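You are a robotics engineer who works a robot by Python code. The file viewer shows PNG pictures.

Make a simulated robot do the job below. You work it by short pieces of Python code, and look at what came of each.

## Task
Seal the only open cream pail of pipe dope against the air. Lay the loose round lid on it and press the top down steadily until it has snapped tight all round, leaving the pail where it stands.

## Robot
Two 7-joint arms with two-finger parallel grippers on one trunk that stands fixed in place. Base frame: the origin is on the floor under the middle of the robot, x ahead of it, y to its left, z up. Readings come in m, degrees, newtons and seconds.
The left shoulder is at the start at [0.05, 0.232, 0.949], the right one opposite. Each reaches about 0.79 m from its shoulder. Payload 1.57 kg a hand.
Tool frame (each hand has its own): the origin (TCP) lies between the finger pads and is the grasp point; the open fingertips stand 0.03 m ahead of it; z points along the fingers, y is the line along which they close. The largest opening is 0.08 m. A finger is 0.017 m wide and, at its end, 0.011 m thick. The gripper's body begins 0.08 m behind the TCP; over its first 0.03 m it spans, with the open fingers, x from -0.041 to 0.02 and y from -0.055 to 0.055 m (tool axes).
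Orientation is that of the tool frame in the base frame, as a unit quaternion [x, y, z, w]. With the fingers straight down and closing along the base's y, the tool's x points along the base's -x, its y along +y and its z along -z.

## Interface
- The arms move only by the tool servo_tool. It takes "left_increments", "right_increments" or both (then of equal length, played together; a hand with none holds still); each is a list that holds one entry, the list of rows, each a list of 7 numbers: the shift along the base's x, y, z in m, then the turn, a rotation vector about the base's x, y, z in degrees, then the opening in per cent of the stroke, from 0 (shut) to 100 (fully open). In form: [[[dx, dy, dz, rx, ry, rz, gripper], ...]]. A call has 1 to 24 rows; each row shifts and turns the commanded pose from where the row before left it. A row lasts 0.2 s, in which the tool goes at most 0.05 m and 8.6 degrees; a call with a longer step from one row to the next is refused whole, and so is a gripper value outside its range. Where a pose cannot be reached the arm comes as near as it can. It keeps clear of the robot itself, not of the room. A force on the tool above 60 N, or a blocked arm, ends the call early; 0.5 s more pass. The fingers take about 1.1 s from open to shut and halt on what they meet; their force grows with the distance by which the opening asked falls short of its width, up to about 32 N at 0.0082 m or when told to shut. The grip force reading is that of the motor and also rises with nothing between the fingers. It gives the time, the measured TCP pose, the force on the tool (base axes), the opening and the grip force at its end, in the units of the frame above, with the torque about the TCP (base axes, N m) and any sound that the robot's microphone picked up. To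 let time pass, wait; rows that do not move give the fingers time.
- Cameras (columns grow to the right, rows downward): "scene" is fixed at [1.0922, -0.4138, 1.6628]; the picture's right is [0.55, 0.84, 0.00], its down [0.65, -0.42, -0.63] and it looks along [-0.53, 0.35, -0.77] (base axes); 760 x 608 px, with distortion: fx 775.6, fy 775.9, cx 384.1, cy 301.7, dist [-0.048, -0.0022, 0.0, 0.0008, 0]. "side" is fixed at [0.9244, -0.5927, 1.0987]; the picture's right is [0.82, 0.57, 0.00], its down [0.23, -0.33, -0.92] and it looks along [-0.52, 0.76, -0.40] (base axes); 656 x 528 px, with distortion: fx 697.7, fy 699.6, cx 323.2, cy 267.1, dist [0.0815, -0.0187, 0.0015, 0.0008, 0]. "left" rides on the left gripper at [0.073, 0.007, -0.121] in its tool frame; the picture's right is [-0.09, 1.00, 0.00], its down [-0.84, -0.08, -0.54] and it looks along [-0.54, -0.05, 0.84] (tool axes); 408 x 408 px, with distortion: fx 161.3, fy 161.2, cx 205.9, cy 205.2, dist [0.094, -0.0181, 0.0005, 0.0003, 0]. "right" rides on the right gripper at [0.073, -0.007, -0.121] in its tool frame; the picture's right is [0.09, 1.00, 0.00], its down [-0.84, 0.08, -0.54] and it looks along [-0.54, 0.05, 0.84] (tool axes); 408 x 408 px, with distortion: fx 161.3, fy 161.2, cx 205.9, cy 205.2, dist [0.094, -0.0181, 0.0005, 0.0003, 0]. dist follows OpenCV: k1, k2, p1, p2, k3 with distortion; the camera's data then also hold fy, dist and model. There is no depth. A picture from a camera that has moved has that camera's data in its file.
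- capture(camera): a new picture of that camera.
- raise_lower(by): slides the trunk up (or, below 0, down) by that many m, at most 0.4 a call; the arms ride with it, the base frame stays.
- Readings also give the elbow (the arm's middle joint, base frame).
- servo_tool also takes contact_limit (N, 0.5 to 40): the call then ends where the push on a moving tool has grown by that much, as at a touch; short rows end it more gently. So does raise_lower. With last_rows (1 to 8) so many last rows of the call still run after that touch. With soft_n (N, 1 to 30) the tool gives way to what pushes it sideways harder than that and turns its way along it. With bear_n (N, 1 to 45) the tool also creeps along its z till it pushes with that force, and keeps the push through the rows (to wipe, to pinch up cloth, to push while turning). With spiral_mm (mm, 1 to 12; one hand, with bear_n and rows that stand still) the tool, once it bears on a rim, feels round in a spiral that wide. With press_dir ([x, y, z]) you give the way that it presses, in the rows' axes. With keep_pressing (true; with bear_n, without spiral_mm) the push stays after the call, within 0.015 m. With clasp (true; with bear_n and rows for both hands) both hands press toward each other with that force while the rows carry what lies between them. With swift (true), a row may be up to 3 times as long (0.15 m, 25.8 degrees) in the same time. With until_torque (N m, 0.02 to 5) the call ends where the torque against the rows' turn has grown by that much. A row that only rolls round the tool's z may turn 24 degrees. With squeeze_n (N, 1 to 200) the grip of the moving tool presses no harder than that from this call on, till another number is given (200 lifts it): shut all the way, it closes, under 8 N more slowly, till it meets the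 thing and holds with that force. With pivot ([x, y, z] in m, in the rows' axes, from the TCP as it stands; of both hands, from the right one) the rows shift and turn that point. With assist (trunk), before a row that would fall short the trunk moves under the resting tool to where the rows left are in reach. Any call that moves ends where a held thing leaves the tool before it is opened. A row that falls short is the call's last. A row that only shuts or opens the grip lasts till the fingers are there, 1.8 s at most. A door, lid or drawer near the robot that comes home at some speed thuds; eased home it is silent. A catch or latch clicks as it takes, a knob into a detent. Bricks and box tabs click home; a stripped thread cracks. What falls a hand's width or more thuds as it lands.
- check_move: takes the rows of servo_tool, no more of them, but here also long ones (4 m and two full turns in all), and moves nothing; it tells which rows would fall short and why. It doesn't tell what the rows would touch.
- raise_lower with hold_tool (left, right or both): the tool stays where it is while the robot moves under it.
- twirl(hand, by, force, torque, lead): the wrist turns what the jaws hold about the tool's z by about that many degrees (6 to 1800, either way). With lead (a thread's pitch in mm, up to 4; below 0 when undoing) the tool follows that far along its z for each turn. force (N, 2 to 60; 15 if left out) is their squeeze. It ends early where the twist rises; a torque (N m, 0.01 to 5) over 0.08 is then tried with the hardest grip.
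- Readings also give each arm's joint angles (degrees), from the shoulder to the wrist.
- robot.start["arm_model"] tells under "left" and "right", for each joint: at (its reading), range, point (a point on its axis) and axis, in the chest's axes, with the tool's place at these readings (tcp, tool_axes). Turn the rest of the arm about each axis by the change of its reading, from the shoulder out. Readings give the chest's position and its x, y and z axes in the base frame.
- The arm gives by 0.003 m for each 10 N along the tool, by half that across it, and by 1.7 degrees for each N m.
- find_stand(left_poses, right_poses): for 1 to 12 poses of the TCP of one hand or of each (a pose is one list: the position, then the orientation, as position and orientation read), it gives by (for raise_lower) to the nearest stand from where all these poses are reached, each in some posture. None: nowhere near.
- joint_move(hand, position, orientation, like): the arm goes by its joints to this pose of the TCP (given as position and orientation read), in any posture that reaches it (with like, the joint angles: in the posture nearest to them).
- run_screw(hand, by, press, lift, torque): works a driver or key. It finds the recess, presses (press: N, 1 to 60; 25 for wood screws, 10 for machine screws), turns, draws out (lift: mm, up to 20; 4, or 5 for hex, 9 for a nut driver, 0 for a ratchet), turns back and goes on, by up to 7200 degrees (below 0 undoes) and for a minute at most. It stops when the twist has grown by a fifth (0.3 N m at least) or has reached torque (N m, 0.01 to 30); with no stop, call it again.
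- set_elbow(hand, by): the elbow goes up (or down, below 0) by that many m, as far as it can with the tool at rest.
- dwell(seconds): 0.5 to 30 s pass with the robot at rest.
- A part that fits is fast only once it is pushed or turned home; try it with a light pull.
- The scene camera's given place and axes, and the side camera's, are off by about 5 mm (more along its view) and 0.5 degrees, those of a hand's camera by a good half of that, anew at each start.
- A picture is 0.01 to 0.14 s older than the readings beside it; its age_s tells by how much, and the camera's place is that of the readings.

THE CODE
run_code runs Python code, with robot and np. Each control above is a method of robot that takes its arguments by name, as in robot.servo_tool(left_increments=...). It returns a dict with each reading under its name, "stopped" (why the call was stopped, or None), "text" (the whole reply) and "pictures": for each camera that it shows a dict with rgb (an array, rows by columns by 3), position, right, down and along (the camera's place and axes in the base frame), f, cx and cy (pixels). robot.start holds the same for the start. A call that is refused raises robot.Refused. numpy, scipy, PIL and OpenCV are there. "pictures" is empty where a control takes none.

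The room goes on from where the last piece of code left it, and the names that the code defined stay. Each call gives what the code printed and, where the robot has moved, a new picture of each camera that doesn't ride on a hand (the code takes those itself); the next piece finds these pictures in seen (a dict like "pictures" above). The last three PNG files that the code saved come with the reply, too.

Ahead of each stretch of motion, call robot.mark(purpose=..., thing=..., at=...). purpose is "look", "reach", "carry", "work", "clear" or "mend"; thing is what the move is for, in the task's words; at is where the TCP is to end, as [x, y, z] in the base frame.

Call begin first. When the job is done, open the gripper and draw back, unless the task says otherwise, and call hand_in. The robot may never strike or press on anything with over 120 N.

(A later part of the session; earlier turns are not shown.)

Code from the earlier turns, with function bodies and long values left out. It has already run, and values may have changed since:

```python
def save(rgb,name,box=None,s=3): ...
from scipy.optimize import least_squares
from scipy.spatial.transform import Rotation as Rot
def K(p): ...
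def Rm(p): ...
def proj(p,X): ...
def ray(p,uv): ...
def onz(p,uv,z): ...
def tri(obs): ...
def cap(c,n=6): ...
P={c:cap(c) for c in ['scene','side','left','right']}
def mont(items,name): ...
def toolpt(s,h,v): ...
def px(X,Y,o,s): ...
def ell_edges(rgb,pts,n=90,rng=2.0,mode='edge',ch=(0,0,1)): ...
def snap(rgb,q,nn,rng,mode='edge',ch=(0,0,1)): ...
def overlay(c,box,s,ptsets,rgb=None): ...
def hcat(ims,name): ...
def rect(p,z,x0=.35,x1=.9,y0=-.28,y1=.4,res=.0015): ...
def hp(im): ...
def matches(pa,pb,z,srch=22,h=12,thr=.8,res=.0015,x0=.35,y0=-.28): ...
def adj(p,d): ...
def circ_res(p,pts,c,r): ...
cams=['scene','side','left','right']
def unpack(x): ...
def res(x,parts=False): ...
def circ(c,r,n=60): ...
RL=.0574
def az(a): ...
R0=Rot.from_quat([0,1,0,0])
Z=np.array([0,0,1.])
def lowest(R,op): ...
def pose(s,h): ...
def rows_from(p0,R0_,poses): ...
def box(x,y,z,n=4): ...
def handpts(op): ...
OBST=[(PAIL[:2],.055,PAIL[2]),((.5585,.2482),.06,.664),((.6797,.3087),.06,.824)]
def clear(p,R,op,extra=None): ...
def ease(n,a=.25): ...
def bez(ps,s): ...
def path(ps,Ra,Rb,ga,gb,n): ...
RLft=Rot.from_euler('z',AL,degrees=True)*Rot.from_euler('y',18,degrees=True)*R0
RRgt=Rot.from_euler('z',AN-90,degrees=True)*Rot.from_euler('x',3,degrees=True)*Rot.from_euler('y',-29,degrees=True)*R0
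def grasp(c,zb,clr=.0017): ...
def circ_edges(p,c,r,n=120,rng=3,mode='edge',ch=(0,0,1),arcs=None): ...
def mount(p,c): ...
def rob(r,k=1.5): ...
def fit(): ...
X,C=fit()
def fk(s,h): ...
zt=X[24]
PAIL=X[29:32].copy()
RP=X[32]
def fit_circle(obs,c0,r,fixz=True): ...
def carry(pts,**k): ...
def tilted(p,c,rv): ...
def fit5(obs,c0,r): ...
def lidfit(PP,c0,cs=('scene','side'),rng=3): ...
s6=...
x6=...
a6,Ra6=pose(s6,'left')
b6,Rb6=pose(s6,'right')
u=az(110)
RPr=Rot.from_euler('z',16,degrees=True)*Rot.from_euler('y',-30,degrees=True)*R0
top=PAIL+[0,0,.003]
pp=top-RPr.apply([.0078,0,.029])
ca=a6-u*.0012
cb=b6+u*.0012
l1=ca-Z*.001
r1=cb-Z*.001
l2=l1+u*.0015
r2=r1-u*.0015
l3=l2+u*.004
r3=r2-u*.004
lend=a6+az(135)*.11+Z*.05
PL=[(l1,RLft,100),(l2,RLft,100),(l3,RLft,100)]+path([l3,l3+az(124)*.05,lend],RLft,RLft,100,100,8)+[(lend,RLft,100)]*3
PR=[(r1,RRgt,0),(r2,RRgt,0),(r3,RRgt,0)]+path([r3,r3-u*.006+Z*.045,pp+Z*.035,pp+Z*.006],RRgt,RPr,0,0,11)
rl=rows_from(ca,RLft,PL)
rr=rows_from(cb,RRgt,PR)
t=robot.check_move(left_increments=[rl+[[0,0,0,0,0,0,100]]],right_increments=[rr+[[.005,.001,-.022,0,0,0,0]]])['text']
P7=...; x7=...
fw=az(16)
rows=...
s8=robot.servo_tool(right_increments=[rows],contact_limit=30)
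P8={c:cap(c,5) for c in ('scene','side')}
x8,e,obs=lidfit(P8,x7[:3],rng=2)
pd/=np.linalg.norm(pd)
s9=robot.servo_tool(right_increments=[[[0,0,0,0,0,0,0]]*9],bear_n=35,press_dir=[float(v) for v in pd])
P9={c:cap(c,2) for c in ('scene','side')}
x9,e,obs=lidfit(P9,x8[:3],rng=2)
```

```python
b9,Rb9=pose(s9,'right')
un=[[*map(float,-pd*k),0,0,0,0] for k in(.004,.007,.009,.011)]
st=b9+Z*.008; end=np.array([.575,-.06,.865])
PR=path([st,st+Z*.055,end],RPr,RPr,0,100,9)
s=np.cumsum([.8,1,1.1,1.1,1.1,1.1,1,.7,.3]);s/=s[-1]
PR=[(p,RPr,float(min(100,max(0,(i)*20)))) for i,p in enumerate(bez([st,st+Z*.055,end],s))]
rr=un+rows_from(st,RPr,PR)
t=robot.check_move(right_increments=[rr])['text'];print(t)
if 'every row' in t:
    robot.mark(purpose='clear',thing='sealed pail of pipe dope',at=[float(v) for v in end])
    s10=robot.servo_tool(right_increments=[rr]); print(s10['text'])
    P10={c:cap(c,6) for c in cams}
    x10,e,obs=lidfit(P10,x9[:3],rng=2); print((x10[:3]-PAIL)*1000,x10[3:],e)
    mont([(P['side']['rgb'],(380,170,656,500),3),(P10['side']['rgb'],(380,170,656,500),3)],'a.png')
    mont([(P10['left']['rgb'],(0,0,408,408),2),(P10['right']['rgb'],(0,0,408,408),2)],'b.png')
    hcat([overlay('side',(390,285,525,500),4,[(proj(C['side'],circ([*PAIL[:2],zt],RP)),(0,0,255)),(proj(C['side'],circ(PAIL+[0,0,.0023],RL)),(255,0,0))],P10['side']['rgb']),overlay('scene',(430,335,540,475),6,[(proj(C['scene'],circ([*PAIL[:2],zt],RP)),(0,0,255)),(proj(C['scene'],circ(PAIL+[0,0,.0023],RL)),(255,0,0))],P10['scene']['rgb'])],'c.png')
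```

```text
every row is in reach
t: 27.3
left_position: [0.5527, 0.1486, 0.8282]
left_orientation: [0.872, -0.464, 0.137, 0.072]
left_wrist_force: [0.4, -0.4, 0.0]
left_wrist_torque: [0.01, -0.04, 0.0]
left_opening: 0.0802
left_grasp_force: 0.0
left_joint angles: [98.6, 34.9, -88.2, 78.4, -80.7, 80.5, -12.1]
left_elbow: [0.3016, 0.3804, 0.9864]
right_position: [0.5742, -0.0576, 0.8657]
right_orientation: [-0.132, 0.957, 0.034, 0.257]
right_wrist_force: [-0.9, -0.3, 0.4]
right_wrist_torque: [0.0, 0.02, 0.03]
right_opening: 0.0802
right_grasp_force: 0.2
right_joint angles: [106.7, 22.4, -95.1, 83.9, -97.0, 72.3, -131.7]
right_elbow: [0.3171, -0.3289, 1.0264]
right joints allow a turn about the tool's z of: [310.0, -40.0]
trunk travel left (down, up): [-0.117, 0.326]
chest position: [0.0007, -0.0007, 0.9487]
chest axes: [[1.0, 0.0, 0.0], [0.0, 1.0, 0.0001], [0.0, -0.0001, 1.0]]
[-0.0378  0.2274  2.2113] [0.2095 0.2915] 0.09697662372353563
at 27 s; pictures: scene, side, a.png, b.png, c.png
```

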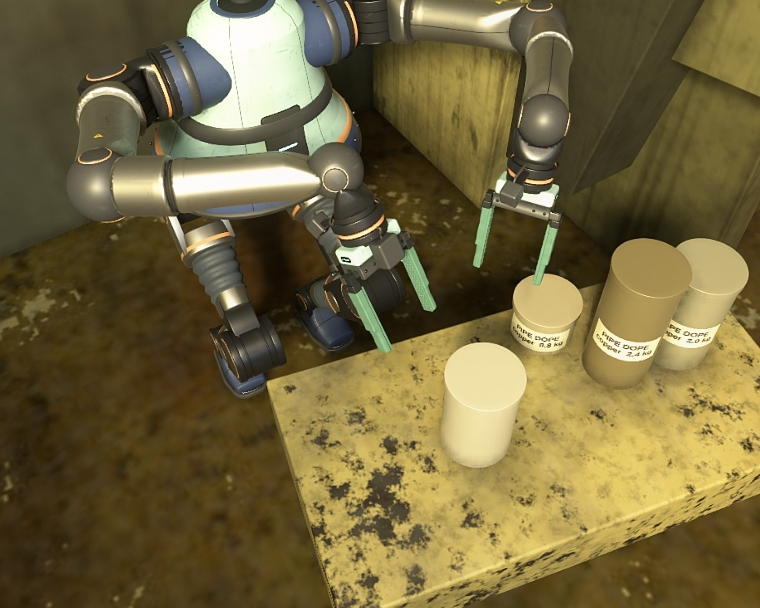

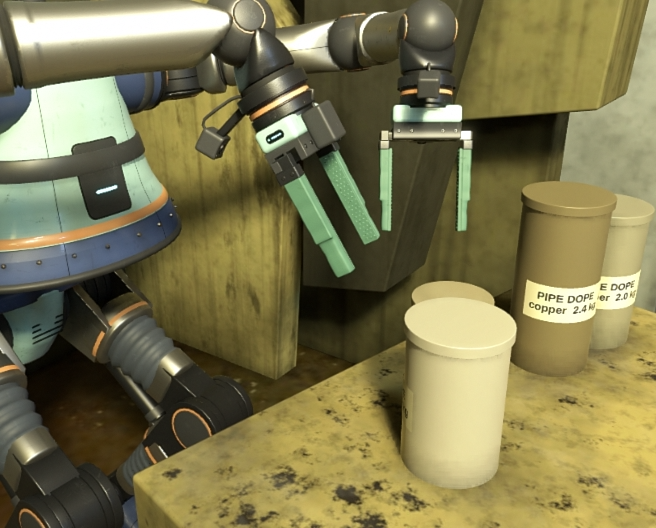

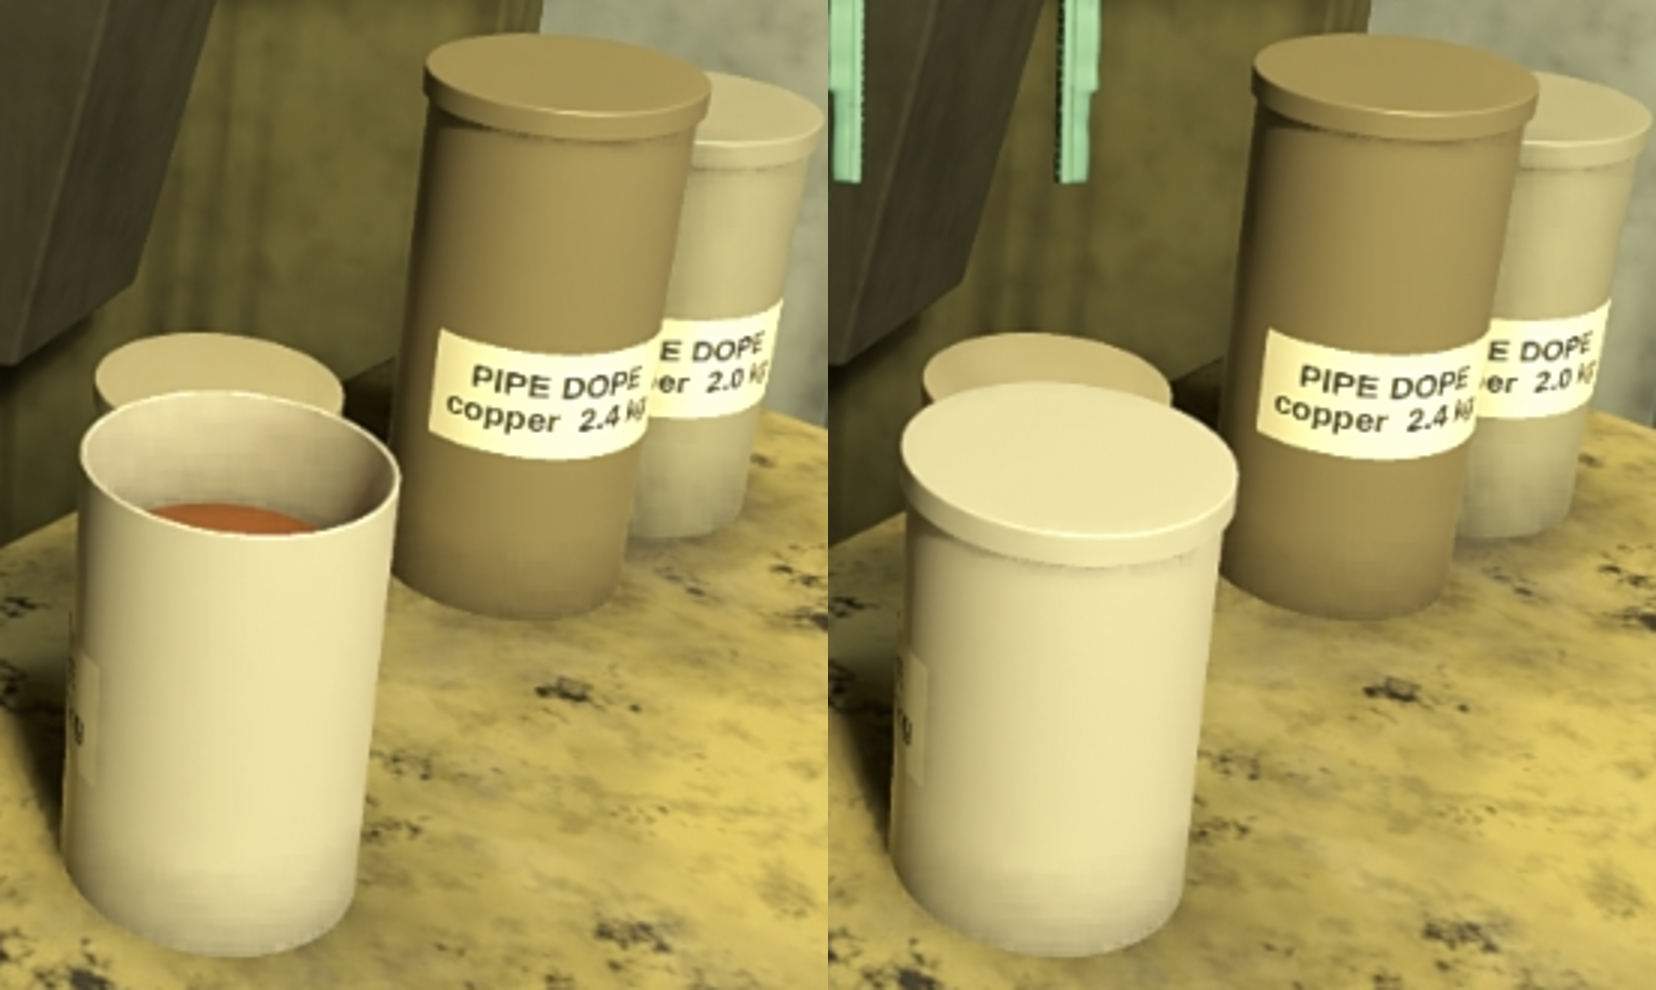

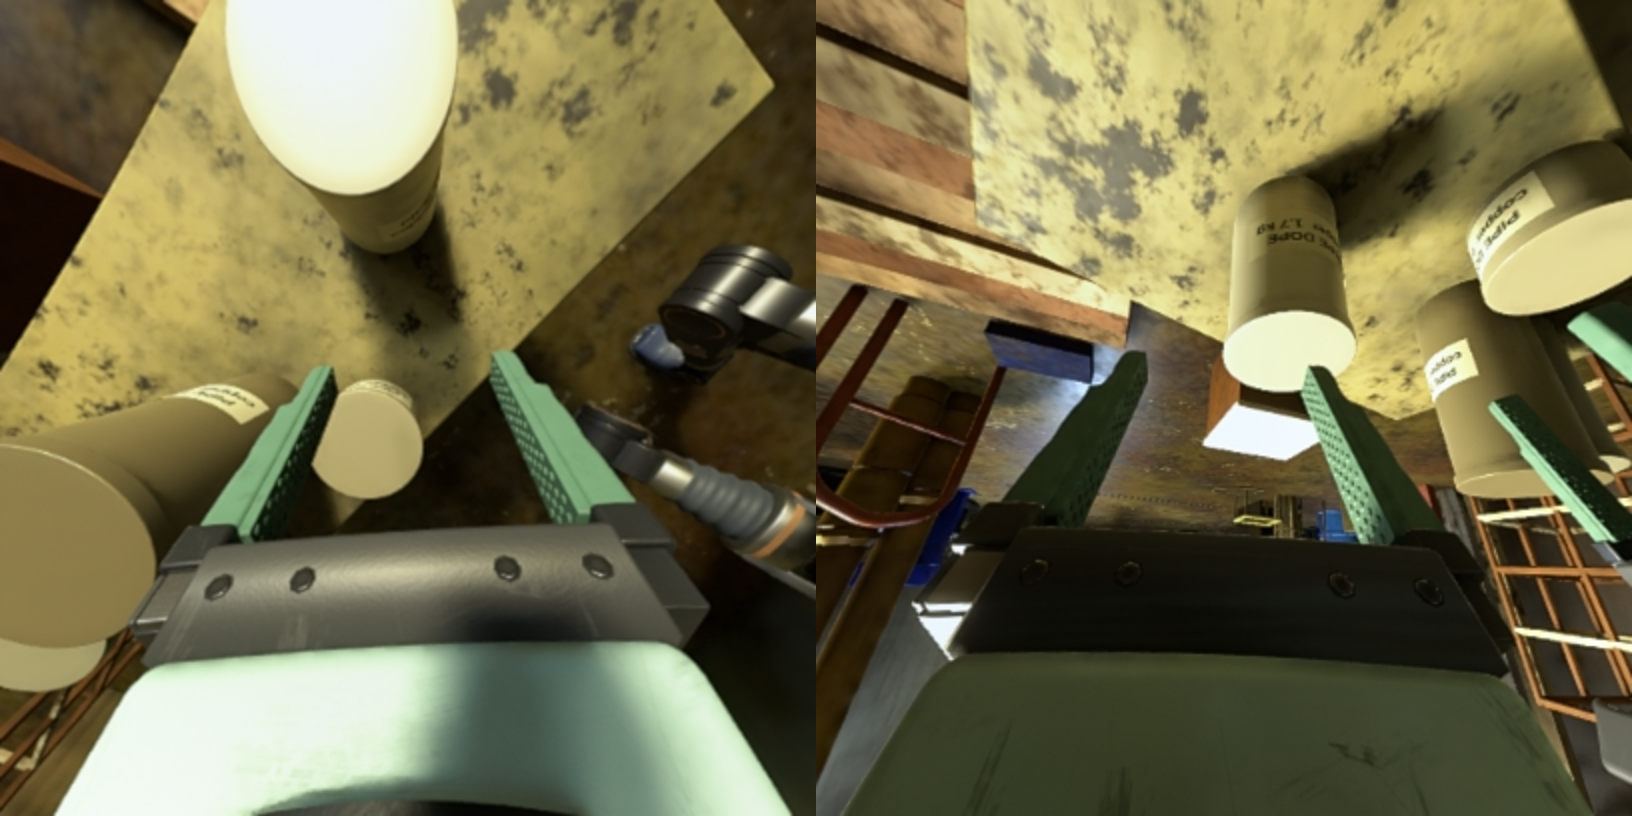

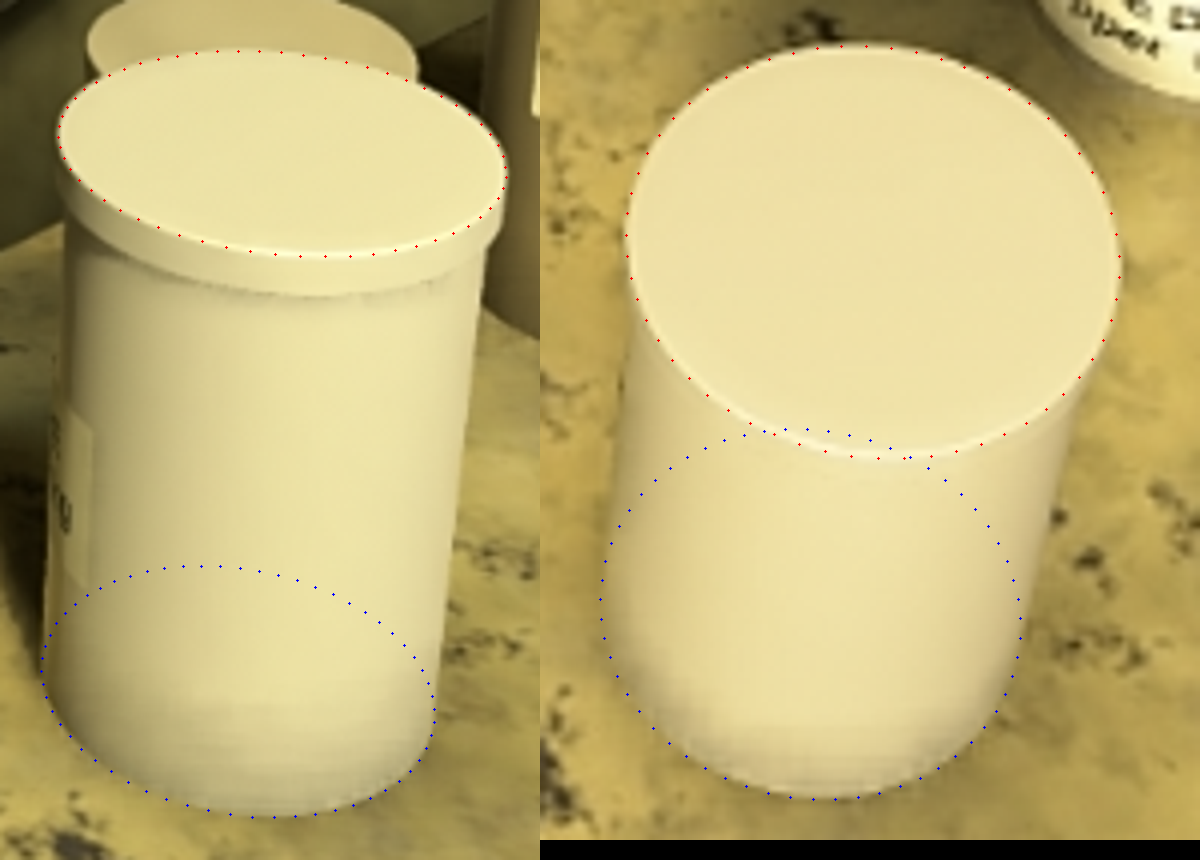

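```python
c0=np.array([.6797,.3087,.8237]); r=.0575
for k in range(3):
    ob=[(mount(P10[c],c),circ_edges(mount(P10[c],c),c0,r,n=180,rng=3 if k==0 else 1.8,mode='abs',ch=(.5,.5,.5)),X[33+cams.index(c)]) for c in('scene','side')]
    f=least_squares(lambda x:np.concatenate([circ_res(tilted(p,x[:3],x[3:5]),pts,x[:3],x[5])-b for p,pts,b in ob]),np.r_[c0,0,0,r],loss='cauchy',f_scale=.3,x_scale=[.001]*3+[1,1,.001]); c0=f.x[:3]; r=f.x[5]
print('brown',f.x)
for a_ in range(0,360,45):
    h=lambda x:(x[2]+Rot.from_rotvec(np.radians([x[3],x[4],0])).apply(az(a_)*RL)[2]-PAIL[2])*1000
    print(a_,round(h(x7),2),round(h(x10),2),round(h(x7)-h(x10),2))
```

```text
brown [0.6788 0.3085 0.8259 0.1736 0.2789 0.0575]
0 3.1 1.92 1.18
45 3.4 2.15 1.25
90 3.75 2.42 1.32
135 3.93 2.57 1.36
180 3.84 2.5 1.33
225 3.53 2.27 1.26
270 3.19 2.0 1.19
315 3.01 1.86 1.16
at 27 s; pictures: none, as the robot has not moved
```

Request:
hand_in()

```text
Handed in.
```

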